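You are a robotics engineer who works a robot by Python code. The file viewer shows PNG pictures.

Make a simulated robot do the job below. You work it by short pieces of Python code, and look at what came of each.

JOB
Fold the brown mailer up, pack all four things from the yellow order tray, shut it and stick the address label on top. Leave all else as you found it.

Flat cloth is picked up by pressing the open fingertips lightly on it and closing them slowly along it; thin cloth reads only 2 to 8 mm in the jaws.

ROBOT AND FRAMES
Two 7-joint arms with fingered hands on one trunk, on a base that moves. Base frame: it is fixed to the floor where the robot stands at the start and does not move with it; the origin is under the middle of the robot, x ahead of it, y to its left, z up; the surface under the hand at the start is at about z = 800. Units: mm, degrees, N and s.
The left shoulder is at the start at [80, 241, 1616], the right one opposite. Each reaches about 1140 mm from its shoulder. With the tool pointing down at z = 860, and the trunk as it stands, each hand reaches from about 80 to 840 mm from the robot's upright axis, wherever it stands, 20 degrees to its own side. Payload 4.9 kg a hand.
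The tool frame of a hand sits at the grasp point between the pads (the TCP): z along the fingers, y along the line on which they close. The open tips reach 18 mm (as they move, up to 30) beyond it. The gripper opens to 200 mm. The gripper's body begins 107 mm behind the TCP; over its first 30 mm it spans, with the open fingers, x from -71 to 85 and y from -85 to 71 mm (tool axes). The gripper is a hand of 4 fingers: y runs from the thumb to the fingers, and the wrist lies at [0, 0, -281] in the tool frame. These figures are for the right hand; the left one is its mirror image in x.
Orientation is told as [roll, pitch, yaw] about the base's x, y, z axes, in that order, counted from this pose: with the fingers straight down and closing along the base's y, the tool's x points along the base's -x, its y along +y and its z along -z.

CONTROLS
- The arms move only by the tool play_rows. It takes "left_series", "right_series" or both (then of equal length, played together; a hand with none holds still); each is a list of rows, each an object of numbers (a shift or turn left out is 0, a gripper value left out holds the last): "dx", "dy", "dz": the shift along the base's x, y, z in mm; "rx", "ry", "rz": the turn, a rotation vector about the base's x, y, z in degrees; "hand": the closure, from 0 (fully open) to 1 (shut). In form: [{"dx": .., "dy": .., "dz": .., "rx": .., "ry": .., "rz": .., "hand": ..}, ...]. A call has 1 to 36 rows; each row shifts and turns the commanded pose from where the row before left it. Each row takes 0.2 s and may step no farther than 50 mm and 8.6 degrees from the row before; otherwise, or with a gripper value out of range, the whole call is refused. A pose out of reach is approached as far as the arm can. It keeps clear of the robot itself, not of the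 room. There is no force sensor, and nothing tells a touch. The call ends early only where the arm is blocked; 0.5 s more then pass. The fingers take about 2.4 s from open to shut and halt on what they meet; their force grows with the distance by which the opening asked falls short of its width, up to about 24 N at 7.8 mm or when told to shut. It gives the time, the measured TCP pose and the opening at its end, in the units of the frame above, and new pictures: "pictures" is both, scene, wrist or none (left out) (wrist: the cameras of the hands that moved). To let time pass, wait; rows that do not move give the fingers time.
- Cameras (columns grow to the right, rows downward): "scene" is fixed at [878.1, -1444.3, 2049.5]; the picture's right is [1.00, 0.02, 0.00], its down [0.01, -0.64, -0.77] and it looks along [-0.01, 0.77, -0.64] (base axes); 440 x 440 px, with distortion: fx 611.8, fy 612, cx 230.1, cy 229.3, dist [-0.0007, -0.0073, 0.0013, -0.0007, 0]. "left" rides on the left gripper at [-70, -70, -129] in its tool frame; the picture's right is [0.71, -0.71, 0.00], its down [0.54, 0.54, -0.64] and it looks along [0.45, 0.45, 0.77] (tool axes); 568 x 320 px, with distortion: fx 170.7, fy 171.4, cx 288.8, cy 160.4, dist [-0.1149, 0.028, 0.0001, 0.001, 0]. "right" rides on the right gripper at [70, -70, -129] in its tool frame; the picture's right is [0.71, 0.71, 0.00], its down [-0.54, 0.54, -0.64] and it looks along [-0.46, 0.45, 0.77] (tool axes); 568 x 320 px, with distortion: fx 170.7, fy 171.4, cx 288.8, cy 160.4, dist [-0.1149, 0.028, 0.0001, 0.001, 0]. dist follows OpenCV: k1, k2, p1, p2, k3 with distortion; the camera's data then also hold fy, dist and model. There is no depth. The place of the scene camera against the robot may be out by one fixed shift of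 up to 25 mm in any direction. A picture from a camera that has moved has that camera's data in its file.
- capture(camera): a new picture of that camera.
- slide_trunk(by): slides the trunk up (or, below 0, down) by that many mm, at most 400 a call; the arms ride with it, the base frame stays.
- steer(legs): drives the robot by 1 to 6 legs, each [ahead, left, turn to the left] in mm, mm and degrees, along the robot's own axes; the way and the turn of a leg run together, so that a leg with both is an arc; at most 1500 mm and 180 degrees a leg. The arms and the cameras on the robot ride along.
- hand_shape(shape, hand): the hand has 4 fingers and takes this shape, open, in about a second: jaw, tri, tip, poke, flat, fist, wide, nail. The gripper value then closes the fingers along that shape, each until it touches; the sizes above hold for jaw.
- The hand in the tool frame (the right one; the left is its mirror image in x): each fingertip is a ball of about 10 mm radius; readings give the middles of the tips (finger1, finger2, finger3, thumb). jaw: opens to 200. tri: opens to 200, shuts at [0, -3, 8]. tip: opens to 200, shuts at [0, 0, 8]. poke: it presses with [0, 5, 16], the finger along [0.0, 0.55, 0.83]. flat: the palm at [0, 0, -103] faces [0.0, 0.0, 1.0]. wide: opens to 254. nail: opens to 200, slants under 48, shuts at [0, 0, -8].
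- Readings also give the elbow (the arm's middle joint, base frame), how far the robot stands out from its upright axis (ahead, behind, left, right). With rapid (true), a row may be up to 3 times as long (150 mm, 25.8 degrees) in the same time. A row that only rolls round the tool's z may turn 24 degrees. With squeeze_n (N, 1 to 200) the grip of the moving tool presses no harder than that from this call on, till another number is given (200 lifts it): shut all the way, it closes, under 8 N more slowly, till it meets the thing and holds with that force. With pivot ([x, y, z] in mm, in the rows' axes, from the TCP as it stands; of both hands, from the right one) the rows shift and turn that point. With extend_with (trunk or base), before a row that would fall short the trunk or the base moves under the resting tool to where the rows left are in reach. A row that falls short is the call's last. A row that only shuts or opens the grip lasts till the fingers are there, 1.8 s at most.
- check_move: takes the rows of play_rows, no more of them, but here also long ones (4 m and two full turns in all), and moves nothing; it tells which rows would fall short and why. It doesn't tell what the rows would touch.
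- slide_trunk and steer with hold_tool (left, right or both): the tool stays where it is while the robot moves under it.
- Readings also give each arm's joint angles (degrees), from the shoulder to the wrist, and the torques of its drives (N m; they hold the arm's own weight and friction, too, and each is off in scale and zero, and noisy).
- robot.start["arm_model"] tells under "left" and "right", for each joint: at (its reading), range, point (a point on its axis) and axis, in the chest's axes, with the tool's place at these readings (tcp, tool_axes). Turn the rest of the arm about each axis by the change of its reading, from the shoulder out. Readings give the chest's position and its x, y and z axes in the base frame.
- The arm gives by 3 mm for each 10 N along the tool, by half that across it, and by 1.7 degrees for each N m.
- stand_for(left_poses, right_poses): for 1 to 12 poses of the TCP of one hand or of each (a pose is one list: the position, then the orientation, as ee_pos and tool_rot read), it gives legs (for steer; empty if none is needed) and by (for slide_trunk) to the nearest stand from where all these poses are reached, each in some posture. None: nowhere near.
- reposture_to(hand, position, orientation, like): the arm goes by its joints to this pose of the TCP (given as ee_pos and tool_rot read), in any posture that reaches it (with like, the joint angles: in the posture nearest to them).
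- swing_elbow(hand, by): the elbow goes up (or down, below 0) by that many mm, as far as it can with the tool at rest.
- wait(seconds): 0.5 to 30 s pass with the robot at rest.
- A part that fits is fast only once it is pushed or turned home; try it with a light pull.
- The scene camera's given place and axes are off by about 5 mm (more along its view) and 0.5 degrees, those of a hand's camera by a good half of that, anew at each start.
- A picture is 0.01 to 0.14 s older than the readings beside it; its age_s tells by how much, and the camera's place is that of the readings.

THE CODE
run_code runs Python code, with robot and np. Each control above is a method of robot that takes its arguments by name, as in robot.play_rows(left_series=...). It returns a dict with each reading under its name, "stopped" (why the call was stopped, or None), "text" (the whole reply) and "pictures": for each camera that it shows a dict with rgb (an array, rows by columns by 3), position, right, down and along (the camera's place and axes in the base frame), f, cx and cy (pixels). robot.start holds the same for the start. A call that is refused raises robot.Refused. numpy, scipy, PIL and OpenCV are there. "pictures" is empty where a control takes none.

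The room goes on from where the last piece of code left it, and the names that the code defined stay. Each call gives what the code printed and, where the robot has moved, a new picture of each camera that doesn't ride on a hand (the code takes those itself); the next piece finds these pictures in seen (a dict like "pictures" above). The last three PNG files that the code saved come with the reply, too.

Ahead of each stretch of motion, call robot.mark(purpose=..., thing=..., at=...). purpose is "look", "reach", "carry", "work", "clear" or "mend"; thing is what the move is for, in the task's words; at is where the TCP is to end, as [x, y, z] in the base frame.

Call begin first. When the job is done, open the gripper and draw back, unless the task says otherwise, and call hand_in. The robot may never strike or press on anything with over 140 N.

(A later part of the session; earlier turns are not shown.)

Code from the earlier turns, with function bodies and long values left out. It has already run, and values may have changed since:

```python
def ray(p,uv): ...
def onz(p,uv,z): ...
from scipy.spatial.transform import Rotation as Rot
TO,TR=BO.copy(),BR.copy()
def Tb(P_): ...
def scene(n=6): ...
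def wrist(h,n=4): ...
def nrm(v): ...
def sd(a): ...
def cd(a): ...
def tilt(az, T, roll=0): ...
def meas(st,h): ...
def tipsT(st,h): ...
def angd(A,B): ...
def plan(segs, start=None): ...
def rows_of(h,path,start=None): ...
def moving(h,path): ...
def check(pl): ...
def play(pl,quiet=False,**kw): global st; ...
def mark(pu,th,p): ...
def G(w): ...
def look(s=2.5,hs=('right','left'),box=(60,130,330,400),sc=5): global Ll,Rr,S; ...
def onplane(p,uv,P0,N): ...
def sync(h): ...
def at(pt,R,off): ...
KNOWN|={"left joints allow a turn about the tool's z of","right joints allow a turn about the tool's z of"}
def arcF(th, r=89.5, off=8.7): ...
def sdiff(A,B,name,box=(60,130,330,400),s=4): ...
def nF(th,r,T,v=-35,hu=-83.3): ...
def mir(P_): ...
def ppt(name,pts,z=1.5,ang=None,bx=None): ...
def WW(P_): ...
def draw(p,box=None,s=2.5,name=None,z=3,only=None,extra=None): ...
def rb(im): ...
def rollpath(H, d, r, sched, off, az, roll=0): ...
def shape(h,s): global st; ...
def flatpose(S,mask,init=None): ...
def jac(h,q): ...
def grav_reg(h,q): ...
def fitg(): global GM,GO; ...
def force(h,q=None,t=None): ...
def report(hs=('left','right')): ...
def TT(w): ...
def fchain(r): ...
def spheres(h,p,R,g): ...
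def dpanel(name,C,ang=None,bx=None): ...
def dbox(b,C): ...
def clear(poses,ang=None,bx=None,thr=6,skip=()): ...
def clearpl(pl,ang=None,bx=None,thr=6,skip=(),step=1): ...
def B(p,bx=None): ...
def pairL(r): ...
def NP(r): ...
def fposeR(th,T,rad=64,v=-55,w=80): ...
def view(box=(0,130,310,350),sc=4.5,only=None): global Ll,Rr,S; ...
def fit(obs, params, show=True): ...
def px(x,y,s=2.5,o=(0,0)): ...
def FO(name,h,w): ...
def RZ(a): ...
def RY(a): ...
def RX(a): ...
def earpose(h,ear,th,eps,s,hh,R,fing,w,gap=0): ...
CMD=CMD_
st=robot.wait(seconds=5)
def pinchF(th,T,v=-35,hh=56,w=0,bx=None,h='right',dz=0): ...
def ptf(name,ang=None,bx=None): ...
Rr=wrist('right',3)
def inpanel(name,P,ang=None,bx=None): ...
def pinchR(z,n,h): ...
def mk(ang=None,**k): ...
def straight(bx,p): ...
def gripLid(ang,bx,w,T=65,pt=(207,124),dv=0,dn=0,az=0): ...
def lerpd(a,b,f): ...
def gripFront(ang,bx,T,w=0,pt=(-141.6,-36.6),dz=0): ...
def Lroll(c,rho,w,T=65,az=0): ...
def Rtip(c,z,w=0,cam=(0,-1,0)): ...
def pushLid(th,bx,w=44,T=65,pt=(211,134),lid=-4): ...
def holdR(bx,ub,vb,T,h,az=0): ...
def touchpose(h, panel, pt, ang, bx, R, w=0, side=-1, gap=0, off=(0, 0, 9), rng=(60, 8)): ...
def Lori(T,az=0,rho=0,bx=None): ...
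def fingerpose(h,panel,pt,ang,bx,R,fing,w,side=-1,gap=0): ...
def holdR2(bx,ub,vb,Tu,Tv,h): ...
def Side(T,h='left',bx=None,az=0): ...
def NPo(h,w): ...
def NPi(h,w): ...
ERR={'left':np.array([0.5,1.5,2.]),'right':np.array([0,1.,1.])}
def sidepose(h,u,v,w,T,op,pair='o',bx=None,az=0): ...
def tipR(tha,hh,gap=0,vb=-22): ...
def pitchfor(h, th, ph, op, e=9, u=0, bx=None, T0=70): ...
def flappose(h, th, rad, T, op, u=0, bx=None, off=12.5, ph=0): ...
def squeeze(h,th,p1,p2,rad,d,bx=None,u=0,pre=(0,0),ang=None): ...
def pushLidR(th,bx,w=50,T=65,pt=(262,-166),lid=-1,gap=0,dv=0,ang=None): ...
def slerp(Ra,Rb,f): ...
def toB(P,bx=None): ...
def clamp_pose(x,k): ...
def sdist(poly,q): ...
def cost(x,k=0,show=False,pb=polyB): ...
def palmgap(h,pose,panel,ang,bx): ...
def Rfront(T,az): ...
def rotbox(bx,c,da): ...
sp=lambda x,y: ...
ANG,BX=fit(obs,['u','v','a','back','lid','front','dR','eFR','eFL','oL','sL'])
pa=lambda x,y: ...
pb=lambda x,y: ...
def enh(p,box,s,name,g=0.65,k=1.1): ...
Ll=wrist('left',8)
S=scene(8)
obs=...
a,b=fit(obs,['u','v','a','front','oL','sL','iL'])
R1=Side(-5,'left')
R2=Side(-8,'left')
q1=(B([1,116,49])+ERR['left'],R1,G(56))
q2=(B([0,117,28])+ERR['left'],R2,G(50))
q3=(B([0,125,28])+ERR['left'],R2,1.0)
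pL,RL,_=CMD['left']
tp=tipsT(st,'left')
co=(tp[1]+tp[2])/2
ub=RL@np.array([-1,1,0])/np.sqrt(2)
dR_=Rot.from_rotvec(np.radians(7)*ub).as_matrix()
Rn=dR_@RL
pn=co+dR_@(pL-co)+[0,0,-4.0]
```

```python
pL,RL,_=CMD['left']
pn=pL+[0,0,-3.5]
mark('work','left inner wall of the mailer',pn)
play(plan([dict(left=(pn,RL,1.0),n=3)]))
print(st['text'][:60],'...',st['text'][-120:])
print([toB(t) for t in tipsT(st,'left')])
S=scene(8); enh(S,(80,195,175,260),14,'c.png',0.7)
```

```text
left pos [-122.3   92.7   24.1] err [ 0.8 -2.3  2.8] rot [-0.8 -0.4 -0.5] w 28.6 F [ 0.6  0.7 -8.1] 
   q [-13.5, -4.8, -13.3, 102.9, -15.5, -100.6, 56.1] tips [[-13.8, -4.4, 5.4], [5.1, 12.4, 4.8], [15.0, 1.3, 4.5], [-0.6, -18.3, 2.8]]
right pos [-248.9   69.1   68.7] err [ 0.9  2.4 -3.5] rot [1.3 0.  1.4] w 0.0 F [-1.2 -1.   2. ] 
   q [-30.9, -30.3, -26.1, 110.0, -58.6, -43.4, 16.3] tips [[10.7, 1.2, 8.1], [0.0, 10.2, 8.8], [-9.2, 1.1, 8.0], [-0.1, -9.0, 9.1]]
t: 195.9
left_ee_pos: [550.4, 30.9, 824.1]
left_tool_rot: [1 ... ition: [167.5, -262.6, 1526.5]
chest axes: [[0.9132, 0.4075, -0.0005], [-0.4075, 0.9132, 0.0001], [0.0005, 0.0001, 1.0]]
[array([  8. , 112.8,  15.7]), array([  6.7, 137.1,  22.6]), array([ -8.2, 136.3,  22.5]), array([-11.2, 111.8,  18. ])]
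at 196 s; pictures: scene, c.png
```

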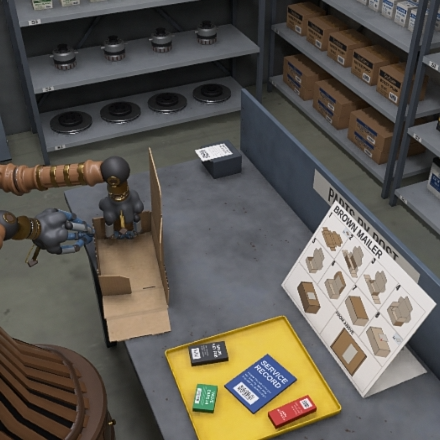

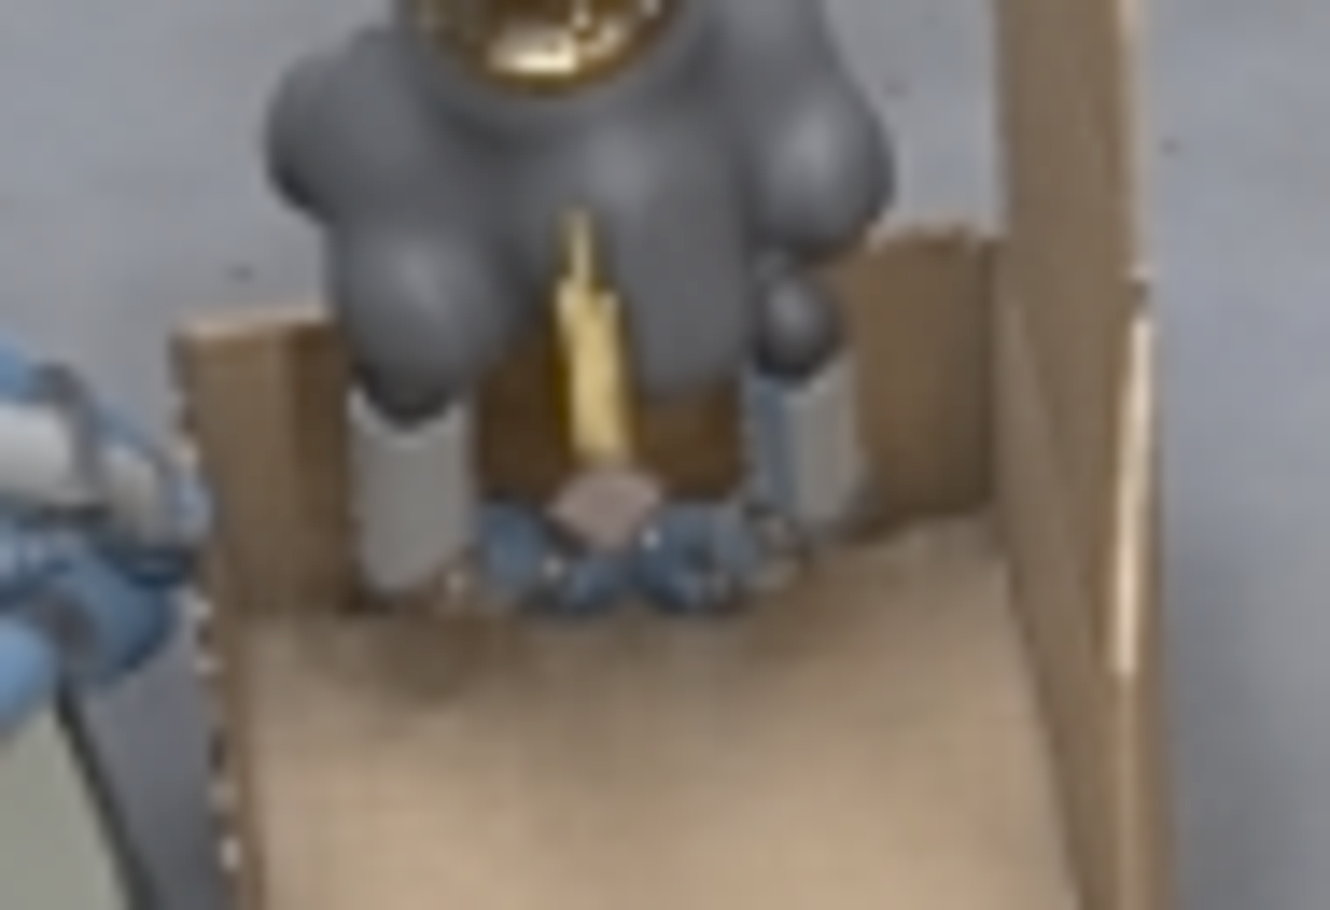

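```python
Ll=wrist('left',8)
enh(Ll,(130,170,440,260),4.4,'b.png',0.6)
obs=[(S,'base',(28.5,-124.5),sp(641,803)),(S,'base',(63.5,-124.5),sp(697,795)),
(S,'front',(-168.5,-128),sp(444,748)),(S,'oR',(-87,-212.5),sp(472,936)),(S,'oR',(87,-212.5),sp(759,888)),
(S,'iL',((-81,301),(81,301)),pb(290,616)),(S,'iL',((-81,301),(81,301)),pb(960,519)),
(S,'sL',((-80,221),(80,221)),pb(250,330)),(S,'sL',((-80,221),(80,221)),pb(920,235)),
(Ll,'base',((86,0),(86,100)),pa(10,40)),(Ll,'base',((86,0),(86,100)),pa(160,320)),(Ll,'base',((-86.5,0),(-86.5,100)),pa(1310,150)),(Ll,'base',((-86.5,0),(-86.5,100)),pa(1245,285)),
(Ll,'sL',((-80,221),(80,221)),pa(660,872))]
ANG.update(oL=90.5,sL=70,iL=110)
a,b=fit(obs,['u','v','a','front','sL','iL'])
print([toB(t,b) for t in tipsT(st,'left')])
for k,pt in (('oL',(0,212.5)),('sL',(0,221)),('iL',(0,301)),('iL',(0,304))): print(k,toB(ppt(k,[pt],1.5,a,b)[0],b))
c=toB(Tb(Ll['position']),b); d=RZ(-b['a'])@(ray(Ll,pa(660,878))[0]@TR); print(c,d,[(v,round(c[2]+d[2]/d[1]*(v-c[1]),1)) for v in (121,124,127,132.5)])
```

```text
{'u': np.float64(-152.5), 'v': np.float64(-30.5), 'a': np.float64(-10.7), 'front': np.float64(89.8), 'sL': np.float64(77.9), 'iL': np.float64(101.5)} res [-0.5 -0.3 -0.4 -0.2 -0.2 -0.2  0.8 -0.1 -0.  -0.1  0.1  0.1  0.3  0.3  0.4 -0.1  0.1 -0.5 -0.4 -0.9 -0.6  0.9  0.7  0.2]
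[array([ 13. , 115.3,  15.7]), array([ 12.6, 139.7,  22.6]), array([ -2.3, 139.5,  22.5]), array([ -6.2, 115.1,  18. ])]
oL [  0.  130.3  83. ]
sL [  0.  122.   84.7]
iL [  0.  121.9   4.7]
iL [  0.  121.9   1.7]
[ -0.4   2.6 122.5] [ 0.   1.  -0.3] [(121, np.float64(85.6)), (124, np.float64(84.6)), (127, np.float64(83.7)), (132.5, np.float64(82.0))]
at 196 s; pictures: b.png
```

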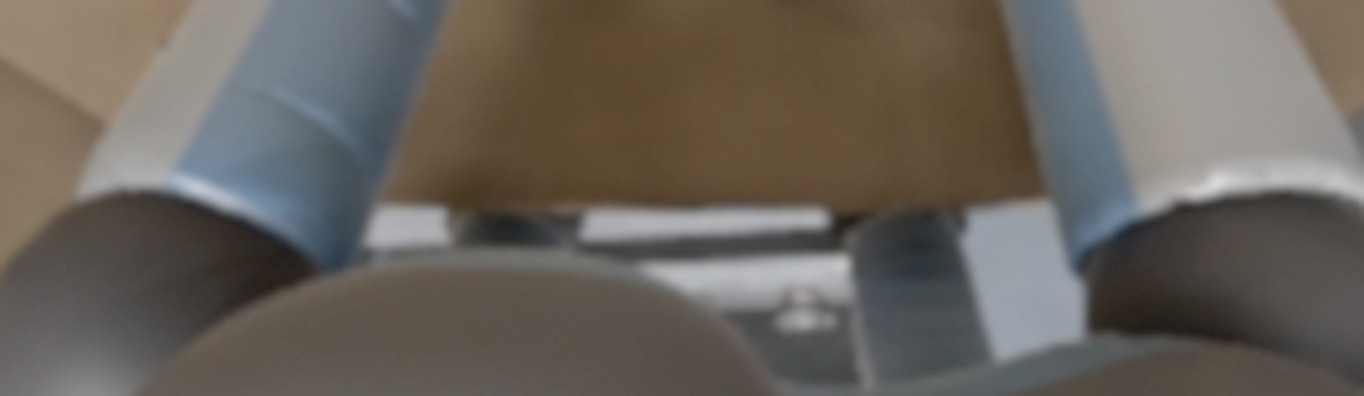

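```python
ANG.update(a); BX.update(b); ANG.update(sL=68,iL=111); BX['v']+=1
def segd(C,a,b):
    ab=b-a; t=np.clip((C-a)@ab/(ab@ab),0,1); return np.linalg.norm(C-a-t[:,None]*ab,axis=1)
def armsegs(h):
    p,R=meas(st,h); return p-281*R[:,2],Tb(np.array(st[h+'_elbow']))
Lm=(*meas(st,'left'),G(25)); CL,rL,nL=spheres('left',*Lm); wL,eL=armsegs('left')
ra,rb=B([-84,123,85.5]),B([84,123,85.5])
res=[]
for T_ in (30,35,40,45,50):
  for az in (20,35,50,65):
    z=RZ(BX['a']+az)@np.array([sd(T_),0,-cd(T_)]); R0=pinchR(z,[0,0,1],'right')
    for roll in range(0,360,15):
        R=R0@RZ(roll)
        if angd(R,CMD['right'][1])>60: continue
        for ub in (-66,):
            tips=np.array([R@FO(f,'right',0) for f in ('f1','f2','f3','th')]); lo=tips[np.argsort(tips[:,2])]
            wts=np.exp(-(lo[:,2]-lo[0,2])/2.5); c=(lo*wts[:,None]).sum(0)/wts.sum()
            p=B([ub,123.5,0])-c; p[2]=85.5+10-lo[0,2]
            C,r,nm=spheres('right',p,R,1.0)
            d=(np.linalg.norm(C[:,None]-CL[None],axis=2)-r[:,None]-rL[None]).min()
            da=(segd(C,wL,eL)-r-48).min()
            df=min((dpanel(k,C)-r).min() for k in ('front',))
            res.append((T_,az,roll,ub,round(d),round(da),round(df,1),round(angd(R,CMD['right'][1])),round(lo[1,2]-lo[0,2],1),p,R))
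for x in sorted([x for x in res if x[4]>=8 and x[5]>15 and x[6]>1],key=lambda x:(x[0],-x[4]))[:25]: print(x[:9])
```

```text
at 196 s; pictures: none, as the robot has not moved
```

```python
for T_ in (30,35,40,45,50):
    for x in sorted([x for x in res if x[0]==T_],key=lambda x:-x[4])[:4]: print(x[:9])
print(wL,eL)
```

```text
(30, 20, 120, -66, -16, -70, np.float64(2.7), 60, np.float64(3.5))
(30, 20, 210, -66, -16, -70, np.float64(2.7), 43, np.float64(3.5))
(30, 35, 135, -66, -20, -54, np.float64(2.4), 57, np.float64(5.0))
(30, 35, 225, -66, -20, -54, np.float64(2.4), 46, np.float64(5.0))
(35, 20, 120, -66, -12, -58, np.float64(1.0), 58, np.float64(4.1))
(35, 20, 210, -66, -12, -58, np.float64(1.0), 40, np.float64(4.1))
(35, 35, 135, -66, -17, -44, np.float64(0.7), 55, np.float64(5.7))
(35, 35, 225, -66, -17, -44, np.float64(0.7), 44, np.float64(5.7))
(40, 20, 120, -66, -9, -45, np.float64(-0.7), 57, np.float64(4.5))
(40, 20, 210, -66, -9, -45, np.float64(-0.7), 38, np.float64(4.5))
(40, 35, 135, -66, -13, -32, np.float64(-1.2), 53, np.float64(6.4))
(40, 35, 225, -66, -13, -32, np.float64(-1.2), 43, np.float64(6.4))
(45, 20, 120, -66, -6, -31, np.float64(-3.1), 57, np.float64(5.0))
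(45, 20, 210, -66, -6, -31, np.float64(-3.1), 36, np.float64(5.0))
(45, 35, 135, -66, -10, -20, np.float64(-3.8), 51, np.float64(7.1))
(45, 35, 225, -66, -10, -20, np.float64(-3.8), 41, np.float64(7.1))
(50, 20, 120, -66, -4, -19, np.float64(-5.6), 56, np.float64(5.4))
(50, 20, 210, -66, -4, -19, np.float64(-5.6), 35, np.float64(5.4))
(50, 35, 135, -66, -6, -13, np.float64(-6.4), 51, np.float64(7.7))
(50, 35, 225, -66, -6, -13, np.float64(-6.4), 41, np.float64(7.7))
[-140.8   25.7  296.4] [-512.5  214.7  276.6]
at 196 s; pictures: none, as the robot has not moved
```

```python
res=[]
ra,rb=B([-83,123.5,86]),B([83,123.5,86])
Afr=mk(front=86)
for T_ in (45,50,55,60,65,70):
  for az in (0,15,30,45,60,75):
    z=RZ(BX['a']+az)@np.array([sd(T_),0,-cd(T_)]); R0=pinchR(z,[0,0,1],'right')
    for roll in range(0,360,15):
        R=R0@RZ(roll)
        if angd(R,CMD['right'][1])>65: continue
        C0,r,nm=spheres('right',np.zeros(3),R,1.0)
        tips=np.array([R@FO(f,'right',0) for f in ('f1','f2','f3','th')]); lo=tips[np.argsort(tips[:,2])]
        wts=np.exp(-(lo[:,2]-lo[0,2])/2.5); c=(lo*wts[:,None]).sum(0)/wts.sum()
        for ub in (-66,-74):
            p=B([ub,123.5,0])-c; p[2]=125
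            for it in range(12):
                dd=segd(C0+p,ra,rb)-r-1.5; p[2]-=dd.min()
            C=C0+p; i=dd.argmin(); ab=rb-ra; q=ra+ab*np.clip((C[i]-ra)@ab/(ab@ab),0,1); nz=nrm(C[i]-q)[2]
            d=(np.linalg.norm(C[:,None]-CL[None],axis=2)-r[:,None]-rL[None]).min()
            da=(segd(C,wL,eL)-r-48).min()
            df=(dpanel('front',C,Afr)-r).min()
            res.append((T_,az,roll,ub,round(d),round(da),round(float(df),1),round(angd(R,CMD['right'][1])),nm[i],round(float(nz),2),round(float(toB(q)[0])),p,R))
for T_ in (45,50,55,60,65,70):
    for x in sorted([x for x in res if x[0]==T_ and x[6]>0.5 and x[5]>0],key=lambda x:-x[4])[:5]: print(x[:11])
```

```text
(55, 60, 165, -74, -17, 2, 1.0, 43, 'f12', 0.89, -83)
(55, 60, 255, -74, -17, 2, 1.0, 61, 'th2', 0.89, -83)
(55, 45, 180, -74, -25, 1, 1.8, 18, 'f1tip', 0.89, -81)
(55, 75, 180, -74, -25, 7, 2.6, 48, 'f1tip', 1.0, -83)
(55, 75, 210, -74, -27, 5, 2.2, 39, 'thtip', 0.98, -73)
(60, 45, 165, -74, -16, 6, 1.2, 29, 'f12', 0.95, -83)
(60, 75, 210, -66, -28, 17, 7.7, 41, 'thtip', 0.98, -65)
(60, 45, 180, -66, -29, 9, 1.7, 19, 'f12', 0.94, -82)
(60, 60, 180, -74, -30, 17, 1.5, 33, 'f1tip', 0.95, -83)
(60, 75, 180, -74, -30, 19, 1.4, 48, 'f1tip', 0.99, -83)
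(65, 45, 165, -74, -14, 17, 0.6, 30, 'f12', 0.97, -83)
(65, 60, 180, -74, -27, 29, 0.6, 34, 'f12', 0.79, -83)
(65, 75, 195, -66, -30, 31, 6.5, 44, 'thtip', 0.98, -62)
(65, 75, 210, -66, -31, 29, 4.7, 43, 'thtip', 0.99, -65)
(65, 60, 180, -66, -33, 26, 0.7, 34, 'f12', 1.0, -82)
(70, 75, 195, -66, -27, 44, 5.6, 45, 'thtip', 0.98, -62)
(70, 75, 195, -74, -30, 45, 7.1, 45, 'thtip', 0.98, -70)
(70, 75, 210, -66, -31, 39, 1.2, 45, 'th2', 0.64, -65)
at 196 s; pictures: none, as the robot has not moved
```

```python
_play=play
def play(pl,quiet=False,**kw):
    global st
    hs=[h for h in pl if moving(h,pl[h])] or ['right']
    N=len(pl[hs[0]]); nch=int(np.ceil(N/36)); edges=np.linspace(0,N,nch+1).round().astype(int)
    for a,b in zip(edges[:-1],edges[1:]):
        r=robot.play_rows(**{h+'_series':rows_of(h,pl[h][a:b]) for h in hs},**kw); st=r; LOG.append(r['text'])
        extra={k:v for k,v in r.items() if k not in KNOWN}
        if extra: print('EXTRA',extra)
        for ln in r['text'].split('\n'):
            if ln.split(':')[0] not in KNOWN: print('LINE',ln)
        if r['stopped']:
            print('STOPPED',r['stopped'],r['text'][:400])
            for h in hs: CMD[h]=[*meas(st,h),pl[h][b-1][2]]
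            report(); return False
        for h in hs: CMD[h]=list(pl[h][b-1])
    if not quiet: report()
    return True
LOG=[]
print(KNOWN)
pL,RL,_=CMD['left']
tp=tipsT(st,'left'); co=np.mean(tp,0)
ub=RZ(BX['a'])@np.array([1,0,0.])
dR_=Rot.from_rotvec(np.radians(11)*ub).as_matrix()
Rn=dR_@RL; pn=co+dR_@(pL-co)+[0,0,-2.5]
pl=plan([dict(left=(pn,Rn,1.0),n=5)])
print(toB(pL),toB(pn),RZ(-BX['a'])@Rn[:,2]); check(pl)
print(clear({'left':(pn,Rn,G(25)),'right':CMD['right']},thr=8))
mark('work','left inner wall of the mailer',pn)
play(pl)
print([toB(t) for t in tipsT(st,'left')])
S=scene(8); enh(S,(80,195,175,260),14,'c.png',0.7)
```

```text
{'right_elbow', 'stopped', 'left_shape', 'right_joint torques', 'left_fingertips', 'robot x, y, heading', 'right_tool_rot', 'left_gripper_width', 'right_ee_pos', 'left_tool_rot', 'stands out', 'text', 'left_joint torques', 'right_shape', 'right_joint angles', 'chest position', 'left_ee_pos', 'chest axes', 'pictures', 't', "right joints allow a turn about the tool's z of", 'right_fingertips', "left joints allow a turn about the tool's z of", 'left_elbow', 'left_joint angles', 'trunk travel left (down, up)', 'right_gripper_width'}
[  5.8 127.8  21.3] [  5.8 127.5  19.1] [ 0.   0.4 -0.9]
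left 5 rows: every row is in reach
left fingertips at the last pose, as now bent (base frame): [[558.0, 23.0, 806.0], [553.0, 45.0, 817.0], [539.0, 41.0, 818.0], [539.0, 19.0, 808.0]]
['l:f1tip-base -9', 'l:thtip-eFL -1', 'l:f1tip-eBL 2', 'l:thtip-oL 2', 'l:f20-sL 5', 'l:thtip-iL -7', 'l:f1tip-table -6', 'r:f32-front -1']
left pos [-121.6   91.8   21.4] err [ 1.5 -2.9  2.3] rot [-2.3  0.2  0.6] w 29.8 F [  2.2   4.1 -11.9] 
   q [-16.3, -2.4, -16.2, 98.2, -23.3, -103.6, 61.5] tips [[-12.6, -3.1, 4.4], [3.6, 13.7, 5.8], [13.2, 2.8, 4.7], [0.1, -18.7, 1.9]]
right pos [-248.9   68.9   68.8] err [ 0.8  2.2 -3.4] rot [1.3 0.  1.4] w 0.0 F [-0.1 -0.4  1. ] 
   q [-30.9, -30.3, -26.1, 110.0, -58.6, -43.5, 16.3] tips [[10.7, 1.2, 8.1], [0.0, 10.2, 8.8], [-9.2, 1.1, 8.0], [-0.1, -9.0, 9.1]]
[array([ 14.3, 116.4,  12.9]), array([ 15.3, 138.3,  21. ]), array([  0.8, 137.4,  21.7]), array([ -5.8, 114. ,  14.4])]
at 197 s; pictures: scene, c.png
```

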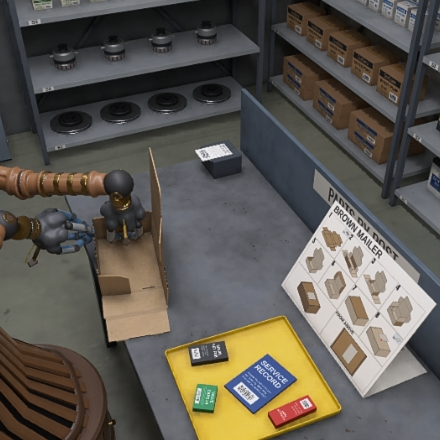

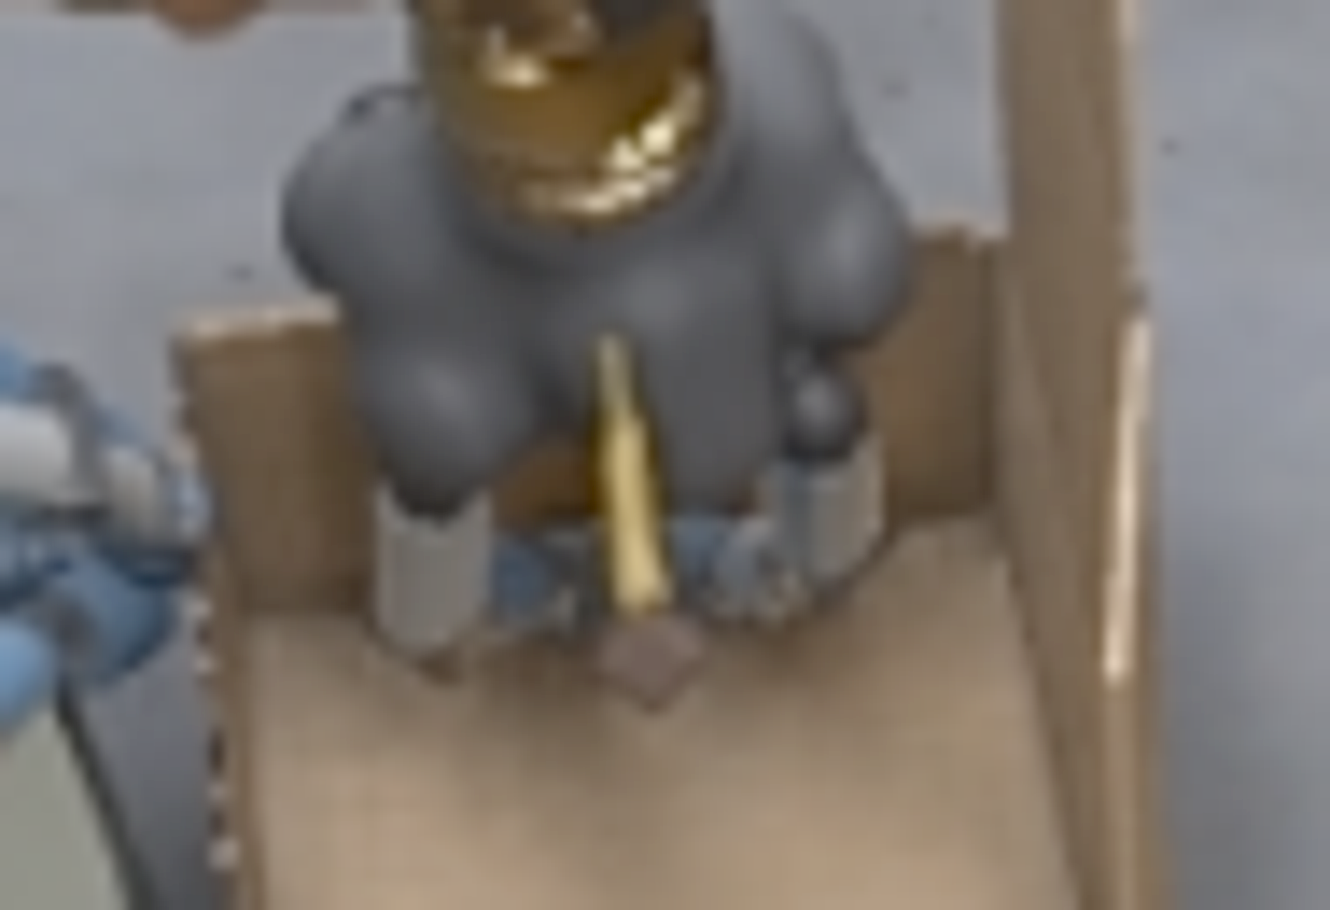

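```python
R2=Side(-8,'left')
q2=(B([2,124,29])+ERR['left'],R2,G(46))
pm,Rm=meas(st,'left')
q1=(pm+ERR['left']+[0,0,1.5],slerp(CMD['left'][1],R2,0.3),G(42))
mark('work','left inner wall of the mailer',q2[0])
play(plan([dict(left=q1),dict(left=q2,n=3)]))
print([toB(t) for t in tipsT(st,'left')])
view((0,110,310,330))
enh(Ll,(180,70,400,220),6,'b.png',0.6); enh(S,(80,195,175,260),14,'c.png',0.7)
```

```text
left pos [-128.1   92.7   28.2] err [-1.1 -0.7 -2.8] rot [ 0.3 -0.3 -0.2] w 47.2 F [-0.3  0.2 -0.2] 
   q [-11.4, -5.7, -11.7, 105.4, -9.5, -101.0, 55.7] tips [[-33.5, -0.6, 8.2], [1.3, 32.2, 8.4], [33.2, 0.2, 7.4], [0.0, -33.9, 7.4]]
right pos [-248.4   69.1   68.9] err [ 1.3  2.3 -3.3] rot [1.3 0.  1.4] w 0.0 F [-0.  -0.1  0. ] 
   q [-30.9, -30.3, -26.1, 110.1, -58.6, -43.5, 16.3] tips [[10.7, 1.2, 8.1], [0.0, 10.2, 8.8], [-9.2, 1.1, 8.0], [-0.1, -9.0, 9.1]]
[array([ 24.5, 101.9,  16.7]), array([ 23.2, 149.3,  23.4]), array([-22. , 149.2,  24.2]), array([-22.7, 102.1,  17.3])]
at 199 s; pictures: scene, a.png, b.png, c.png
```

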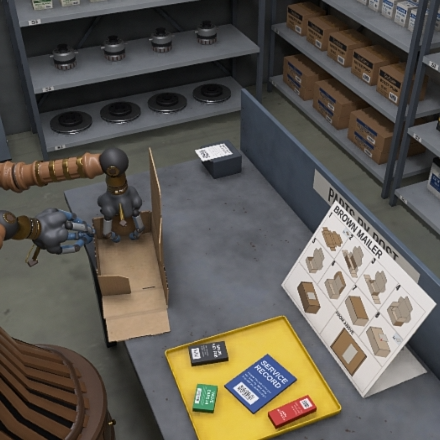

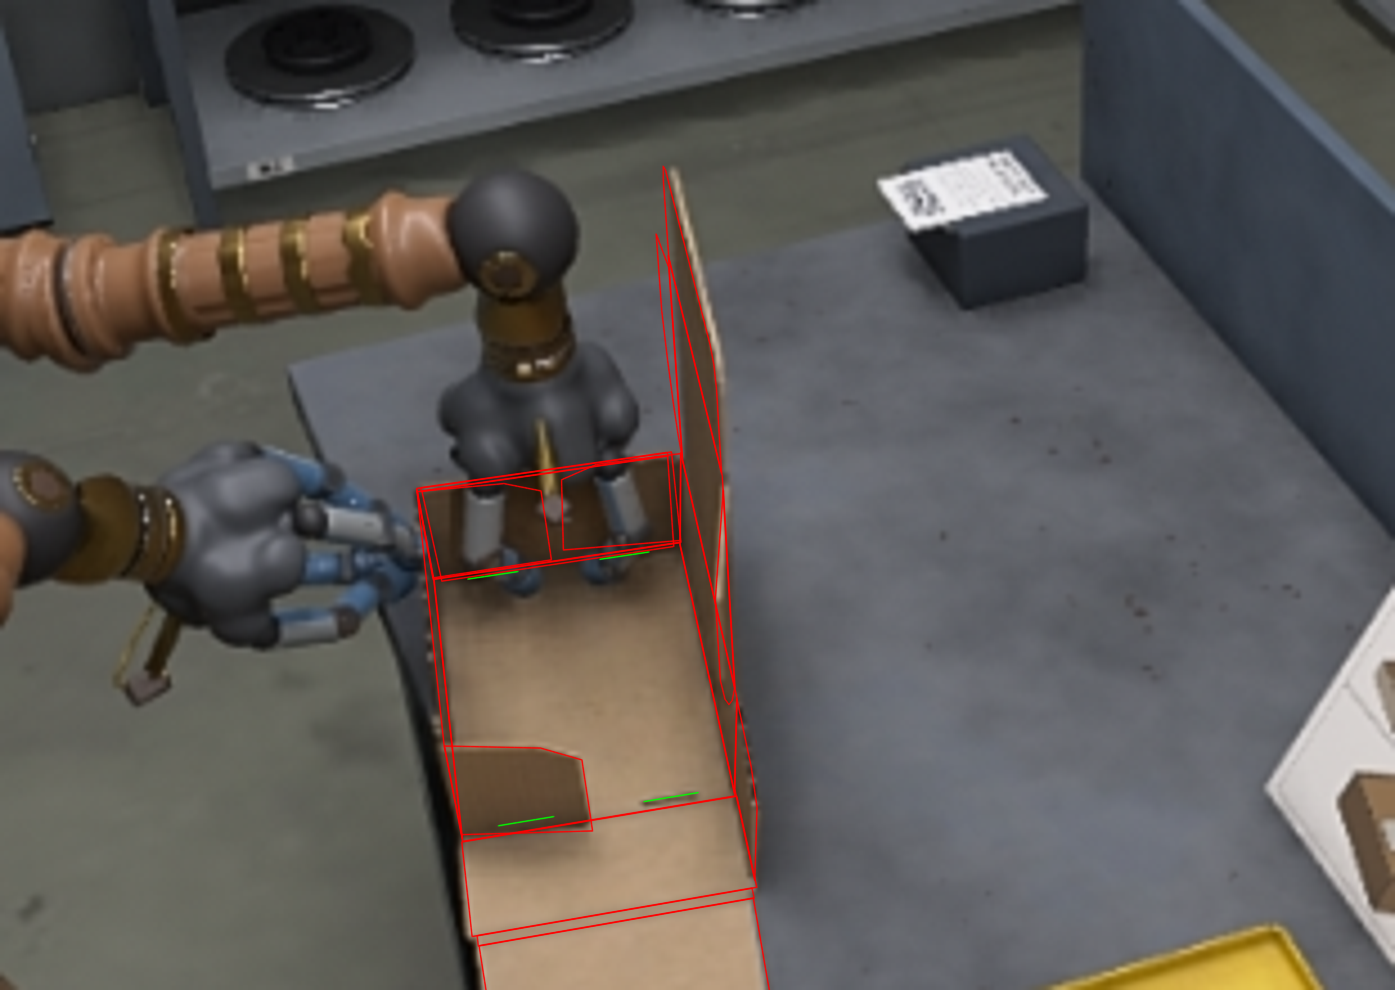

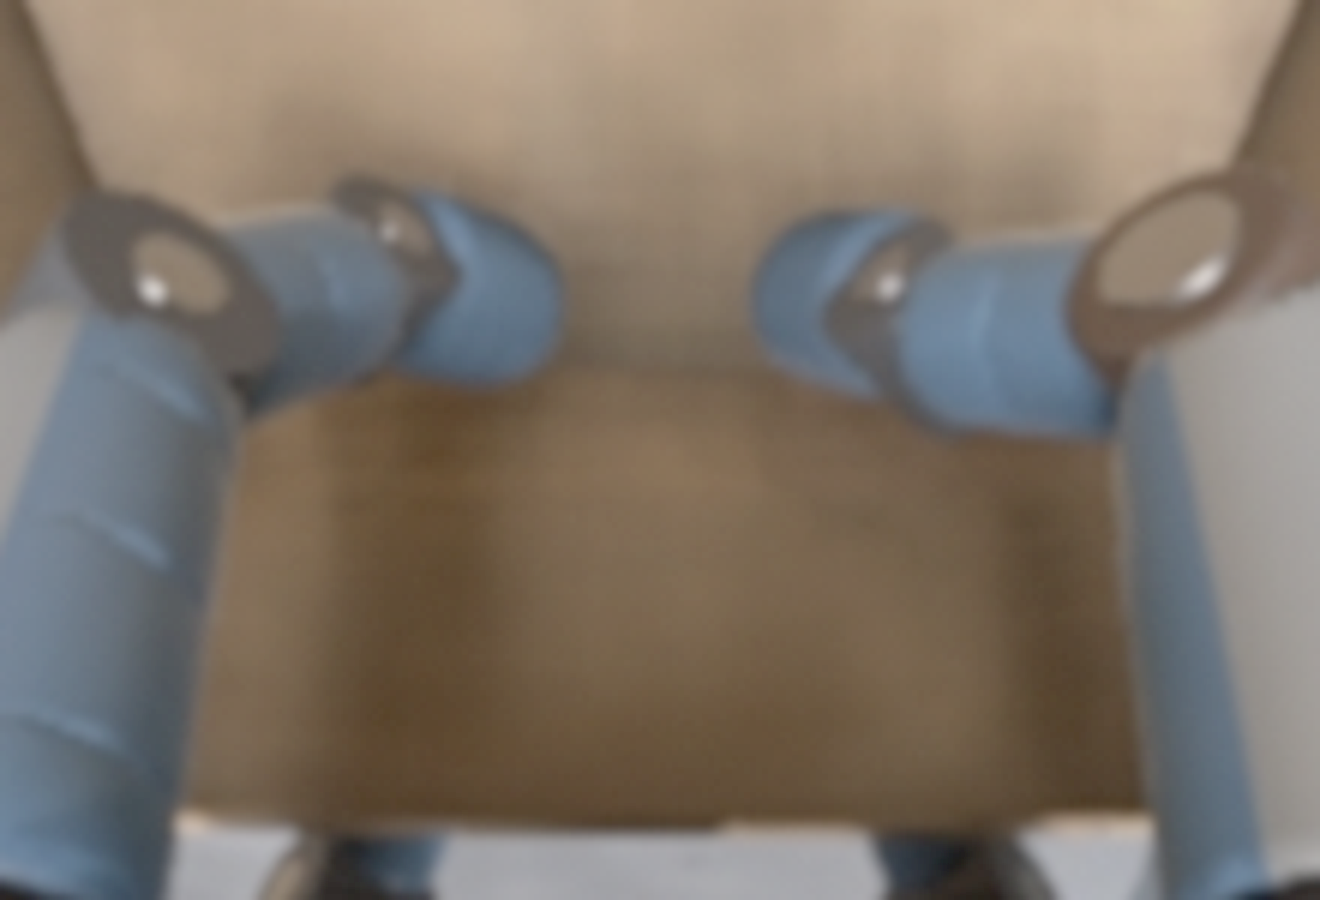

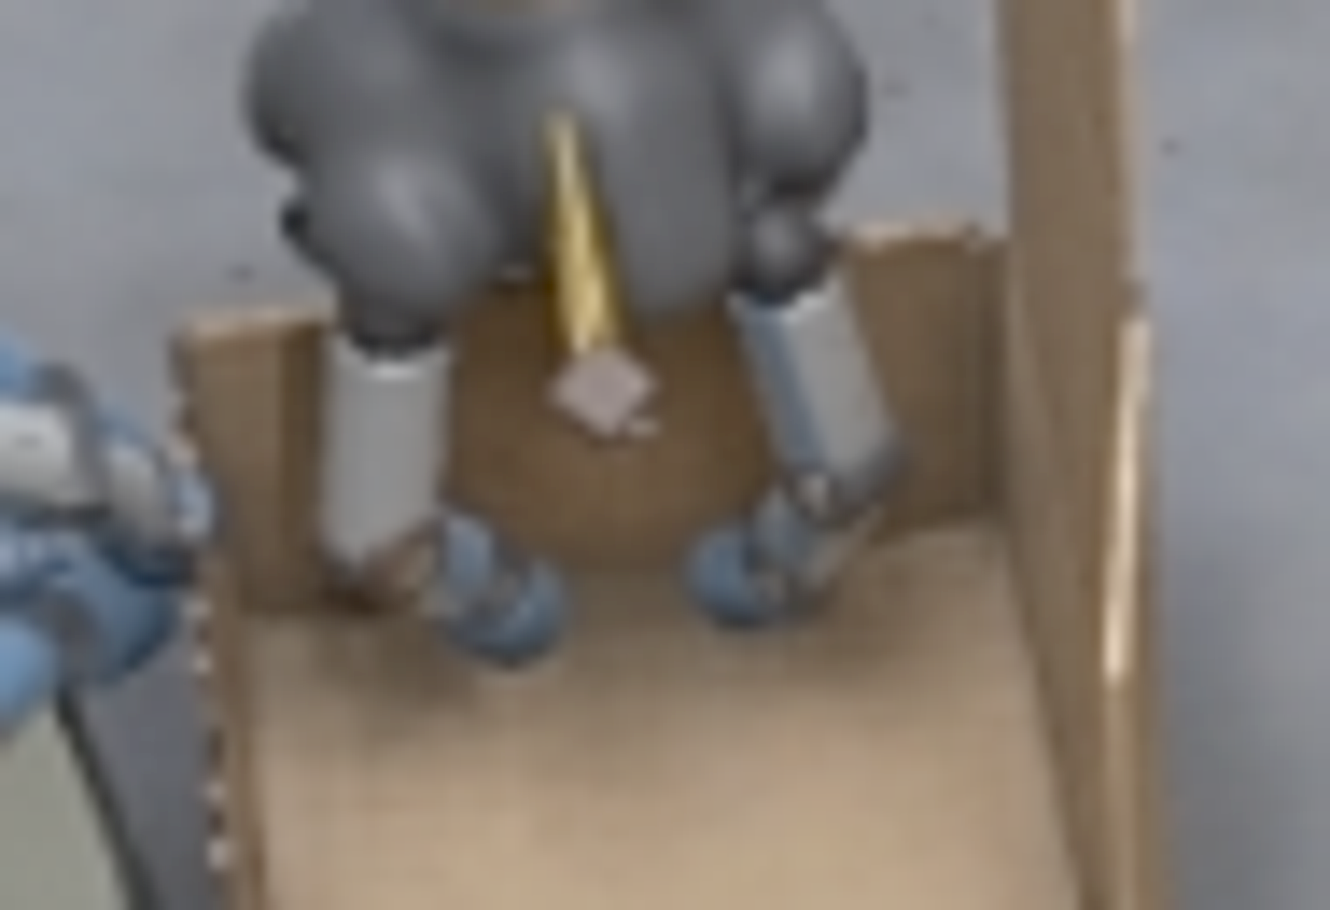

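```python
obs=[(S,'base',(28.5,-124.5),sp(641,803)),(S,'base',(63.5,-124.5),sp(697,795)),
(S,'front',(-168.5,-128),sp(442,748)),(S,'oR',(-87,-212.5),sp(470,937)),(S,'oR',(87,-212.5),sp(758,889)),
(S,'iL',((-81,301),(81,301)),pb(290,618)),(S,'iL',((-81,301),(81,301)),pb(950,527)),
(S,'sL',((-80,221),(80,221)),pb(250,332)),(S,'sL',((-80,221),(80,221)),pb(900,240)),
(Ll,'base',((86,0),(86,100)),pa(25,20)),(Ll,'base',((86,0),(86,100)),pa(92,175)),(Ll,'base',((-86.5,0),(-86.5,100)),pa(1295,20)),(Ll,'base',((-86.5,0),(-86.5,100)),pa(1238,160)),
(Ll,'iL',((-81,301),(81,301)),pa(660,376))]
ANG.update(oL=90,sL=78,iL=102.5)
a,b=fit(obs,['u','v','a','front'])
ANG.update(a); BX.update(b)
R0=Side(0,'left')
up=(B([0,124,120])+ERR['left'],R0,G(46))
sh=(B([0,117,122])+ERR['left'],R0,1.0)
t1=(B([0,115.5,106])+ERR['left'],R0,1.0)
t2=(B([0,115.5,99])+ERR['left'],R0,1.0)
pl=plan([dict(left=up,v=35),dict(left=sh),dict(left=t1,v=10),dict(left=t2,v=4)])
check(pl); clearpl(pl,thr=3,skip=('front',))
```

```text
{'u': np.float64(-151.3), 'v': np.float64(-31.5), 'a': np.float64(-11.2), 'front': np.float64(88.8)} res [-0.7 -0.3 -0.4 -0.5 -0.2 -0.3  0.7 -0.1 -0.  -0.  -0.1 -0.1  0.1  0.3  0.3  0.3  0.6 -0.2 -0.3  1.   0.2 -0.5 -0.5 -0. ]
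left 10 rows: every row is in reach
left fingertips at the last pose, as now bent (base frame): [[578.0, 1.0, 890.0], [566.0, 47.0, 890.0], [522.0, 36.0, 890.0], [532.0, -10.0, 890.0]]
8 ['l:f2tip-sL 0', 'l:f2tip-iL 1']
9 ['l:f3tip-oL 0', 'l:f2tip-sL -3', 'l:f2tip-iL -2']
at 199 s; pictures: scene
```

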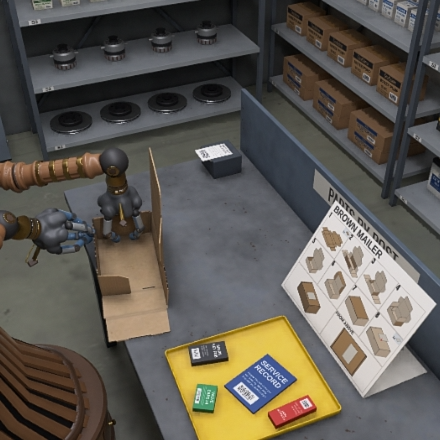

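```python
pl=plan([dict(left=up,v=35),dict(left=sh,n=4),dict(left=t1,v=8),dict(left=t2,v=3)])
mark('work','top of the left wall of the mailer',t2[0])
play(pl)
print([toB(t) for t in tipsT(st,'left')])
view((0,110,310,330))
enh(Ll,(130,40,440,200),4.4,'b.png',0.6); enh(S,(80,195,175,260),14,'c.png',0.7)
```

```text
left pos [-129.1   83.3  106.4] err [-0.8  0.1  5.4] rot [ 0.4 -0.3 -0. ] w 0.0 F [  6.4  -4.9 -19.9] 
   q [-9.4, -4.5, -10.2, 115.4, -1.4, -110.8, 53.1] tips [[-8.8, -0.2, 9.1], [0.1, 10.0, 9.3], [9.0, 0.7, 9.0], [0.2, -8.6, 9.7]]
right pos [-249.5   69.2   68.5] err [ 0.3  2.4 -3.7] rot [1.3 0.  1.4] w 0.0 F [-0.4 -0.5  0.6] 
   q [-30.9, -30.3, -26.1, 110.0, -58.6, -43.4, 16.4] tips [[10.7, 1.2, 8.1], [0.0, 10.2, 8.8], [-9.2, 1.1, 8.0], [-0.1, -9.0, 9.1]]
[array([  5.5, 110.7,  97.3]), array([  6.4, 124.2,  97.2]), array([ -6.4, 123.9,  97.4]), array([ -6.8, 111.1,  96.6])]
at 202 s; pictures: scene, a.png, b.png, c.png
```

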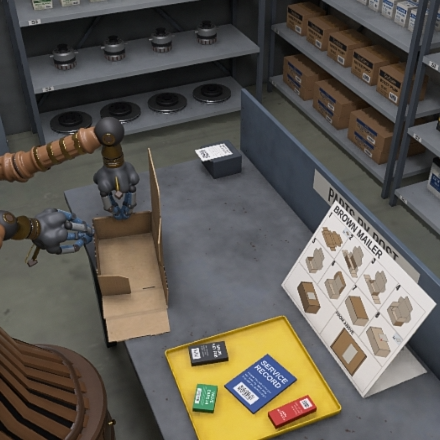

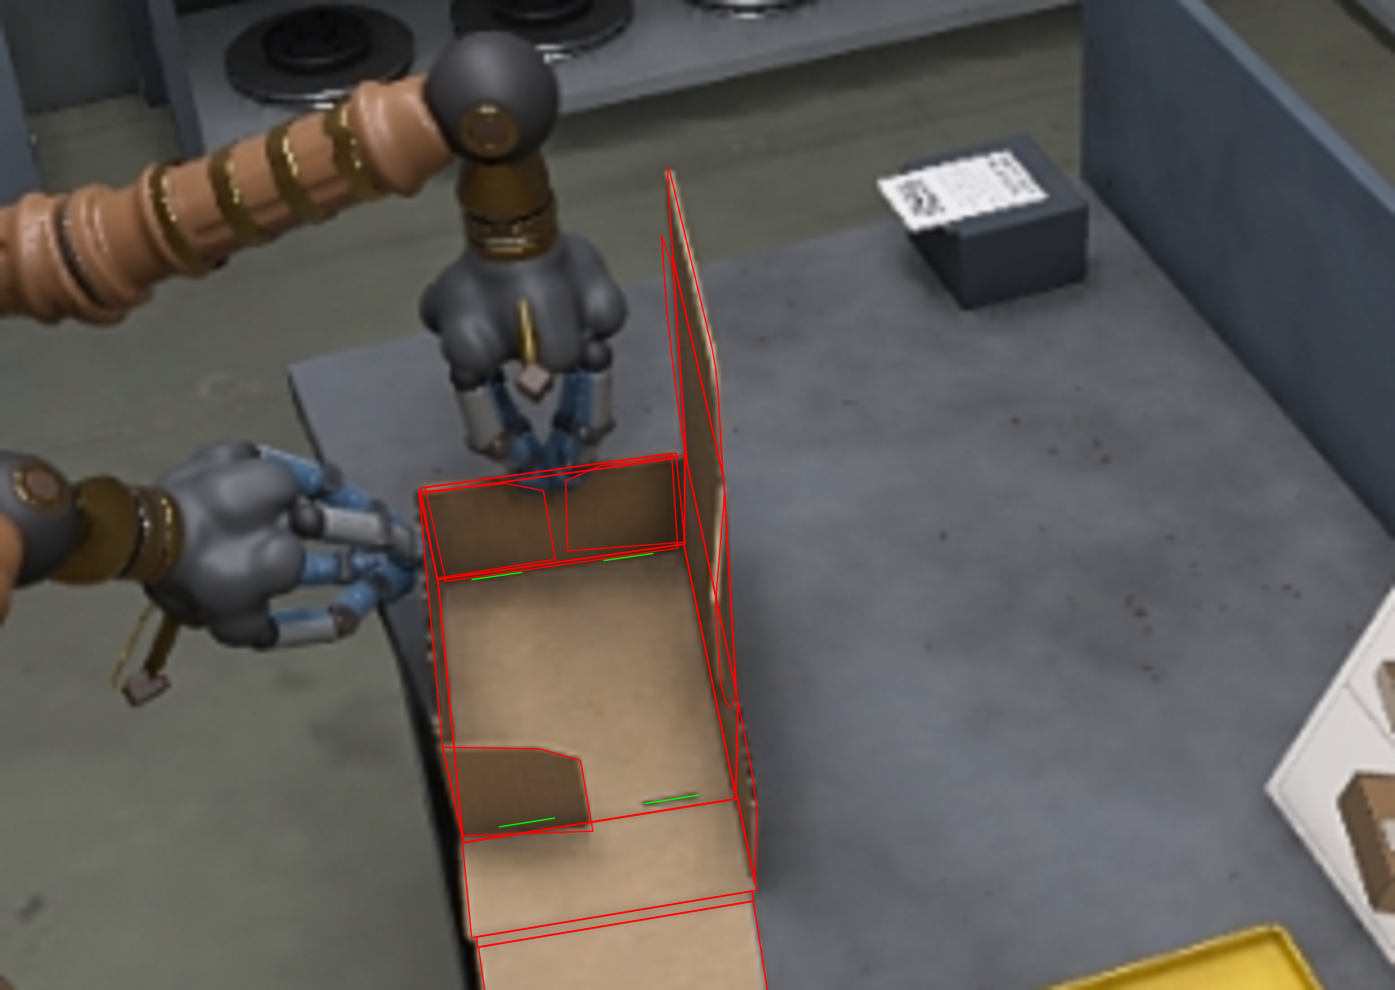

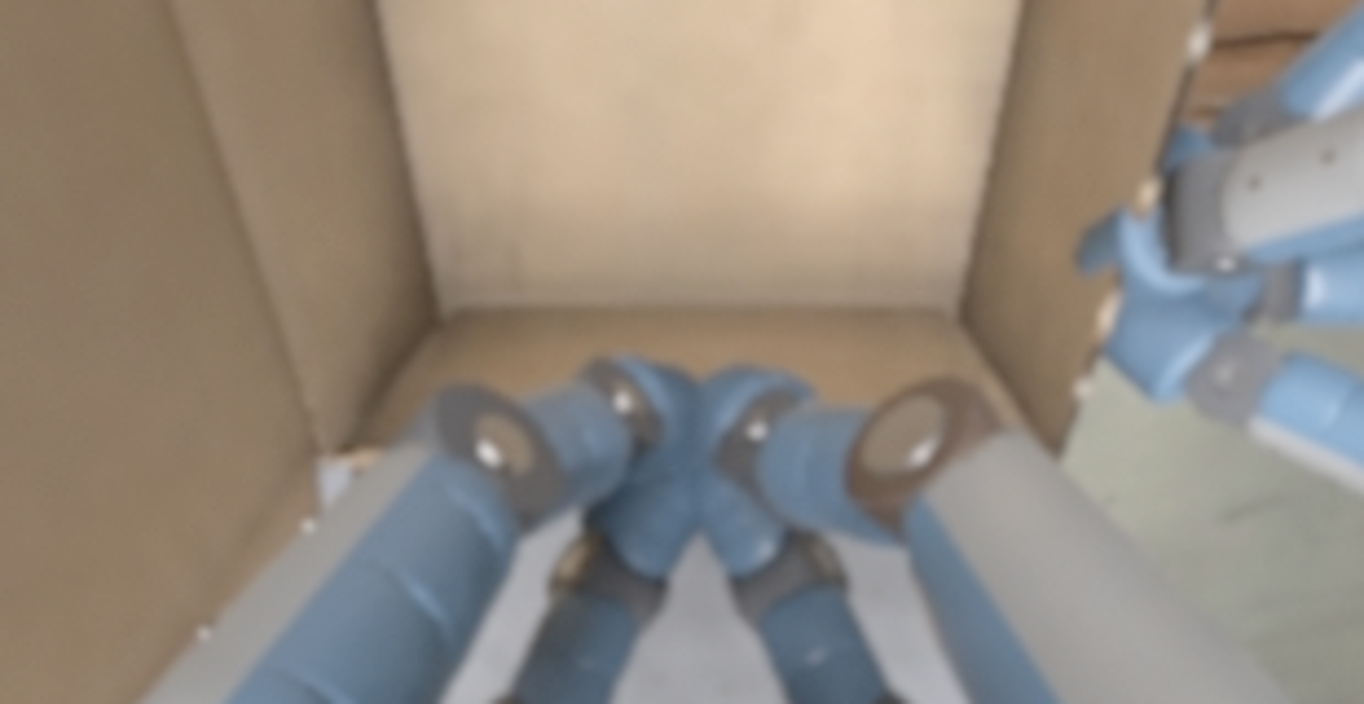

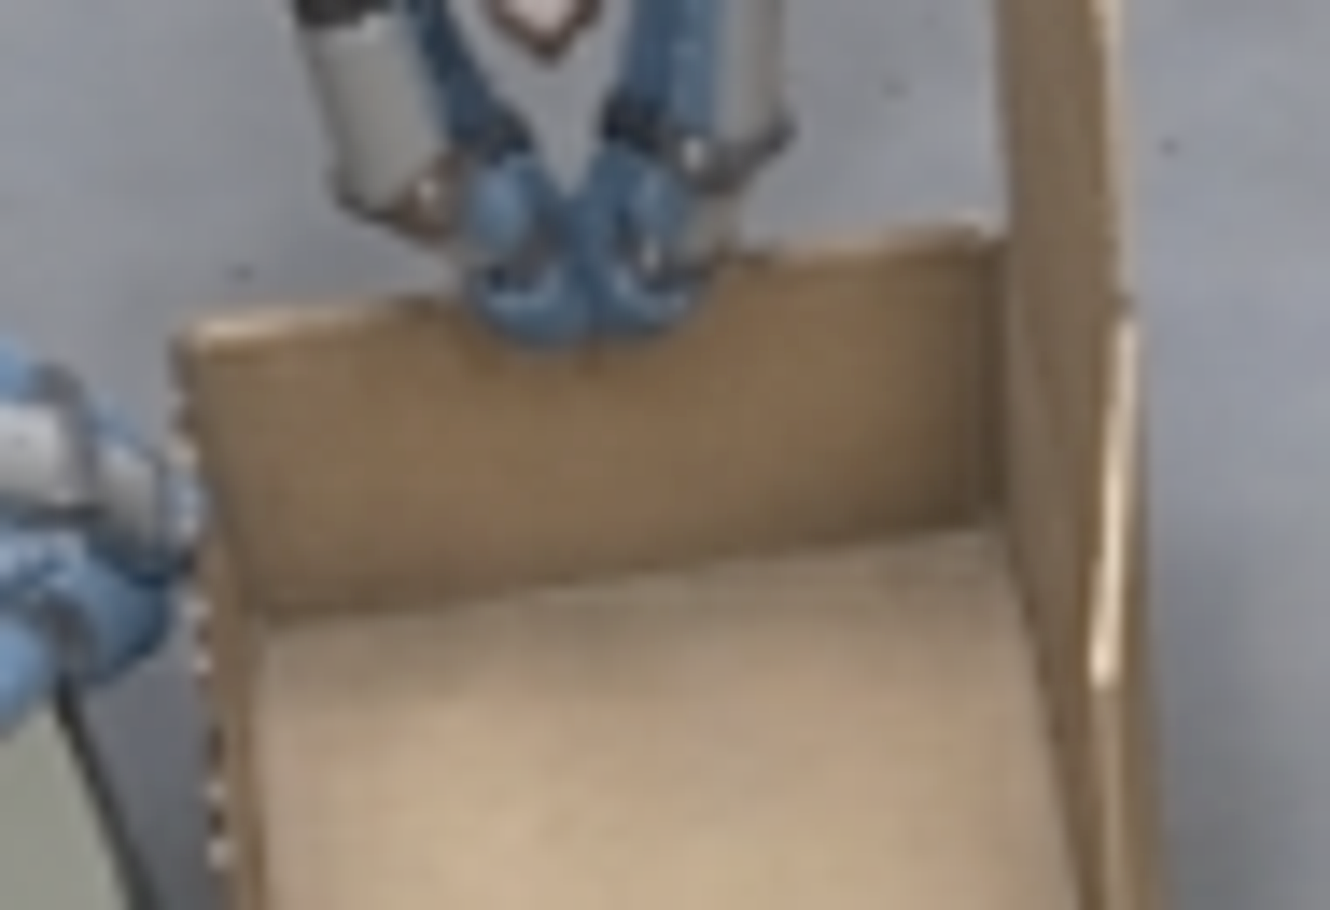

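```python
Ll=wrist('left',12); Rr=wrist('right',8); S=scene(12)
enh(Ll,(185,120,245,170),20,'a.png',0.7,1.0); enh(Rr,(230,70,400,200),8,'b.png',0.5,1.1); enh(S,(86,203,160,235),19,'c.png',0.8,1.1)
for nm_,xy in (('foot mid',(700,307)),('foot back',(470,309)),('foot front',(940,308))):
    P=onz(Ll,px(*xy,4.4,(130,40)),803); print(nm_,toB(Tb(np.ravel(P))))
print(toB(Tb(Ll['position'])),toB(Tb(Rr['position'])))
```

```text
foot mid [ -0.1 122.8   3. ]
foot back [ 75.6 122.4   3. ]
foot front [-78.7 122.5   3. ]
[ -1.1  20.5 233.7] [-253.8    1.2   60.4]
at 202 s; pictures: a.png, b.png, c.png
```

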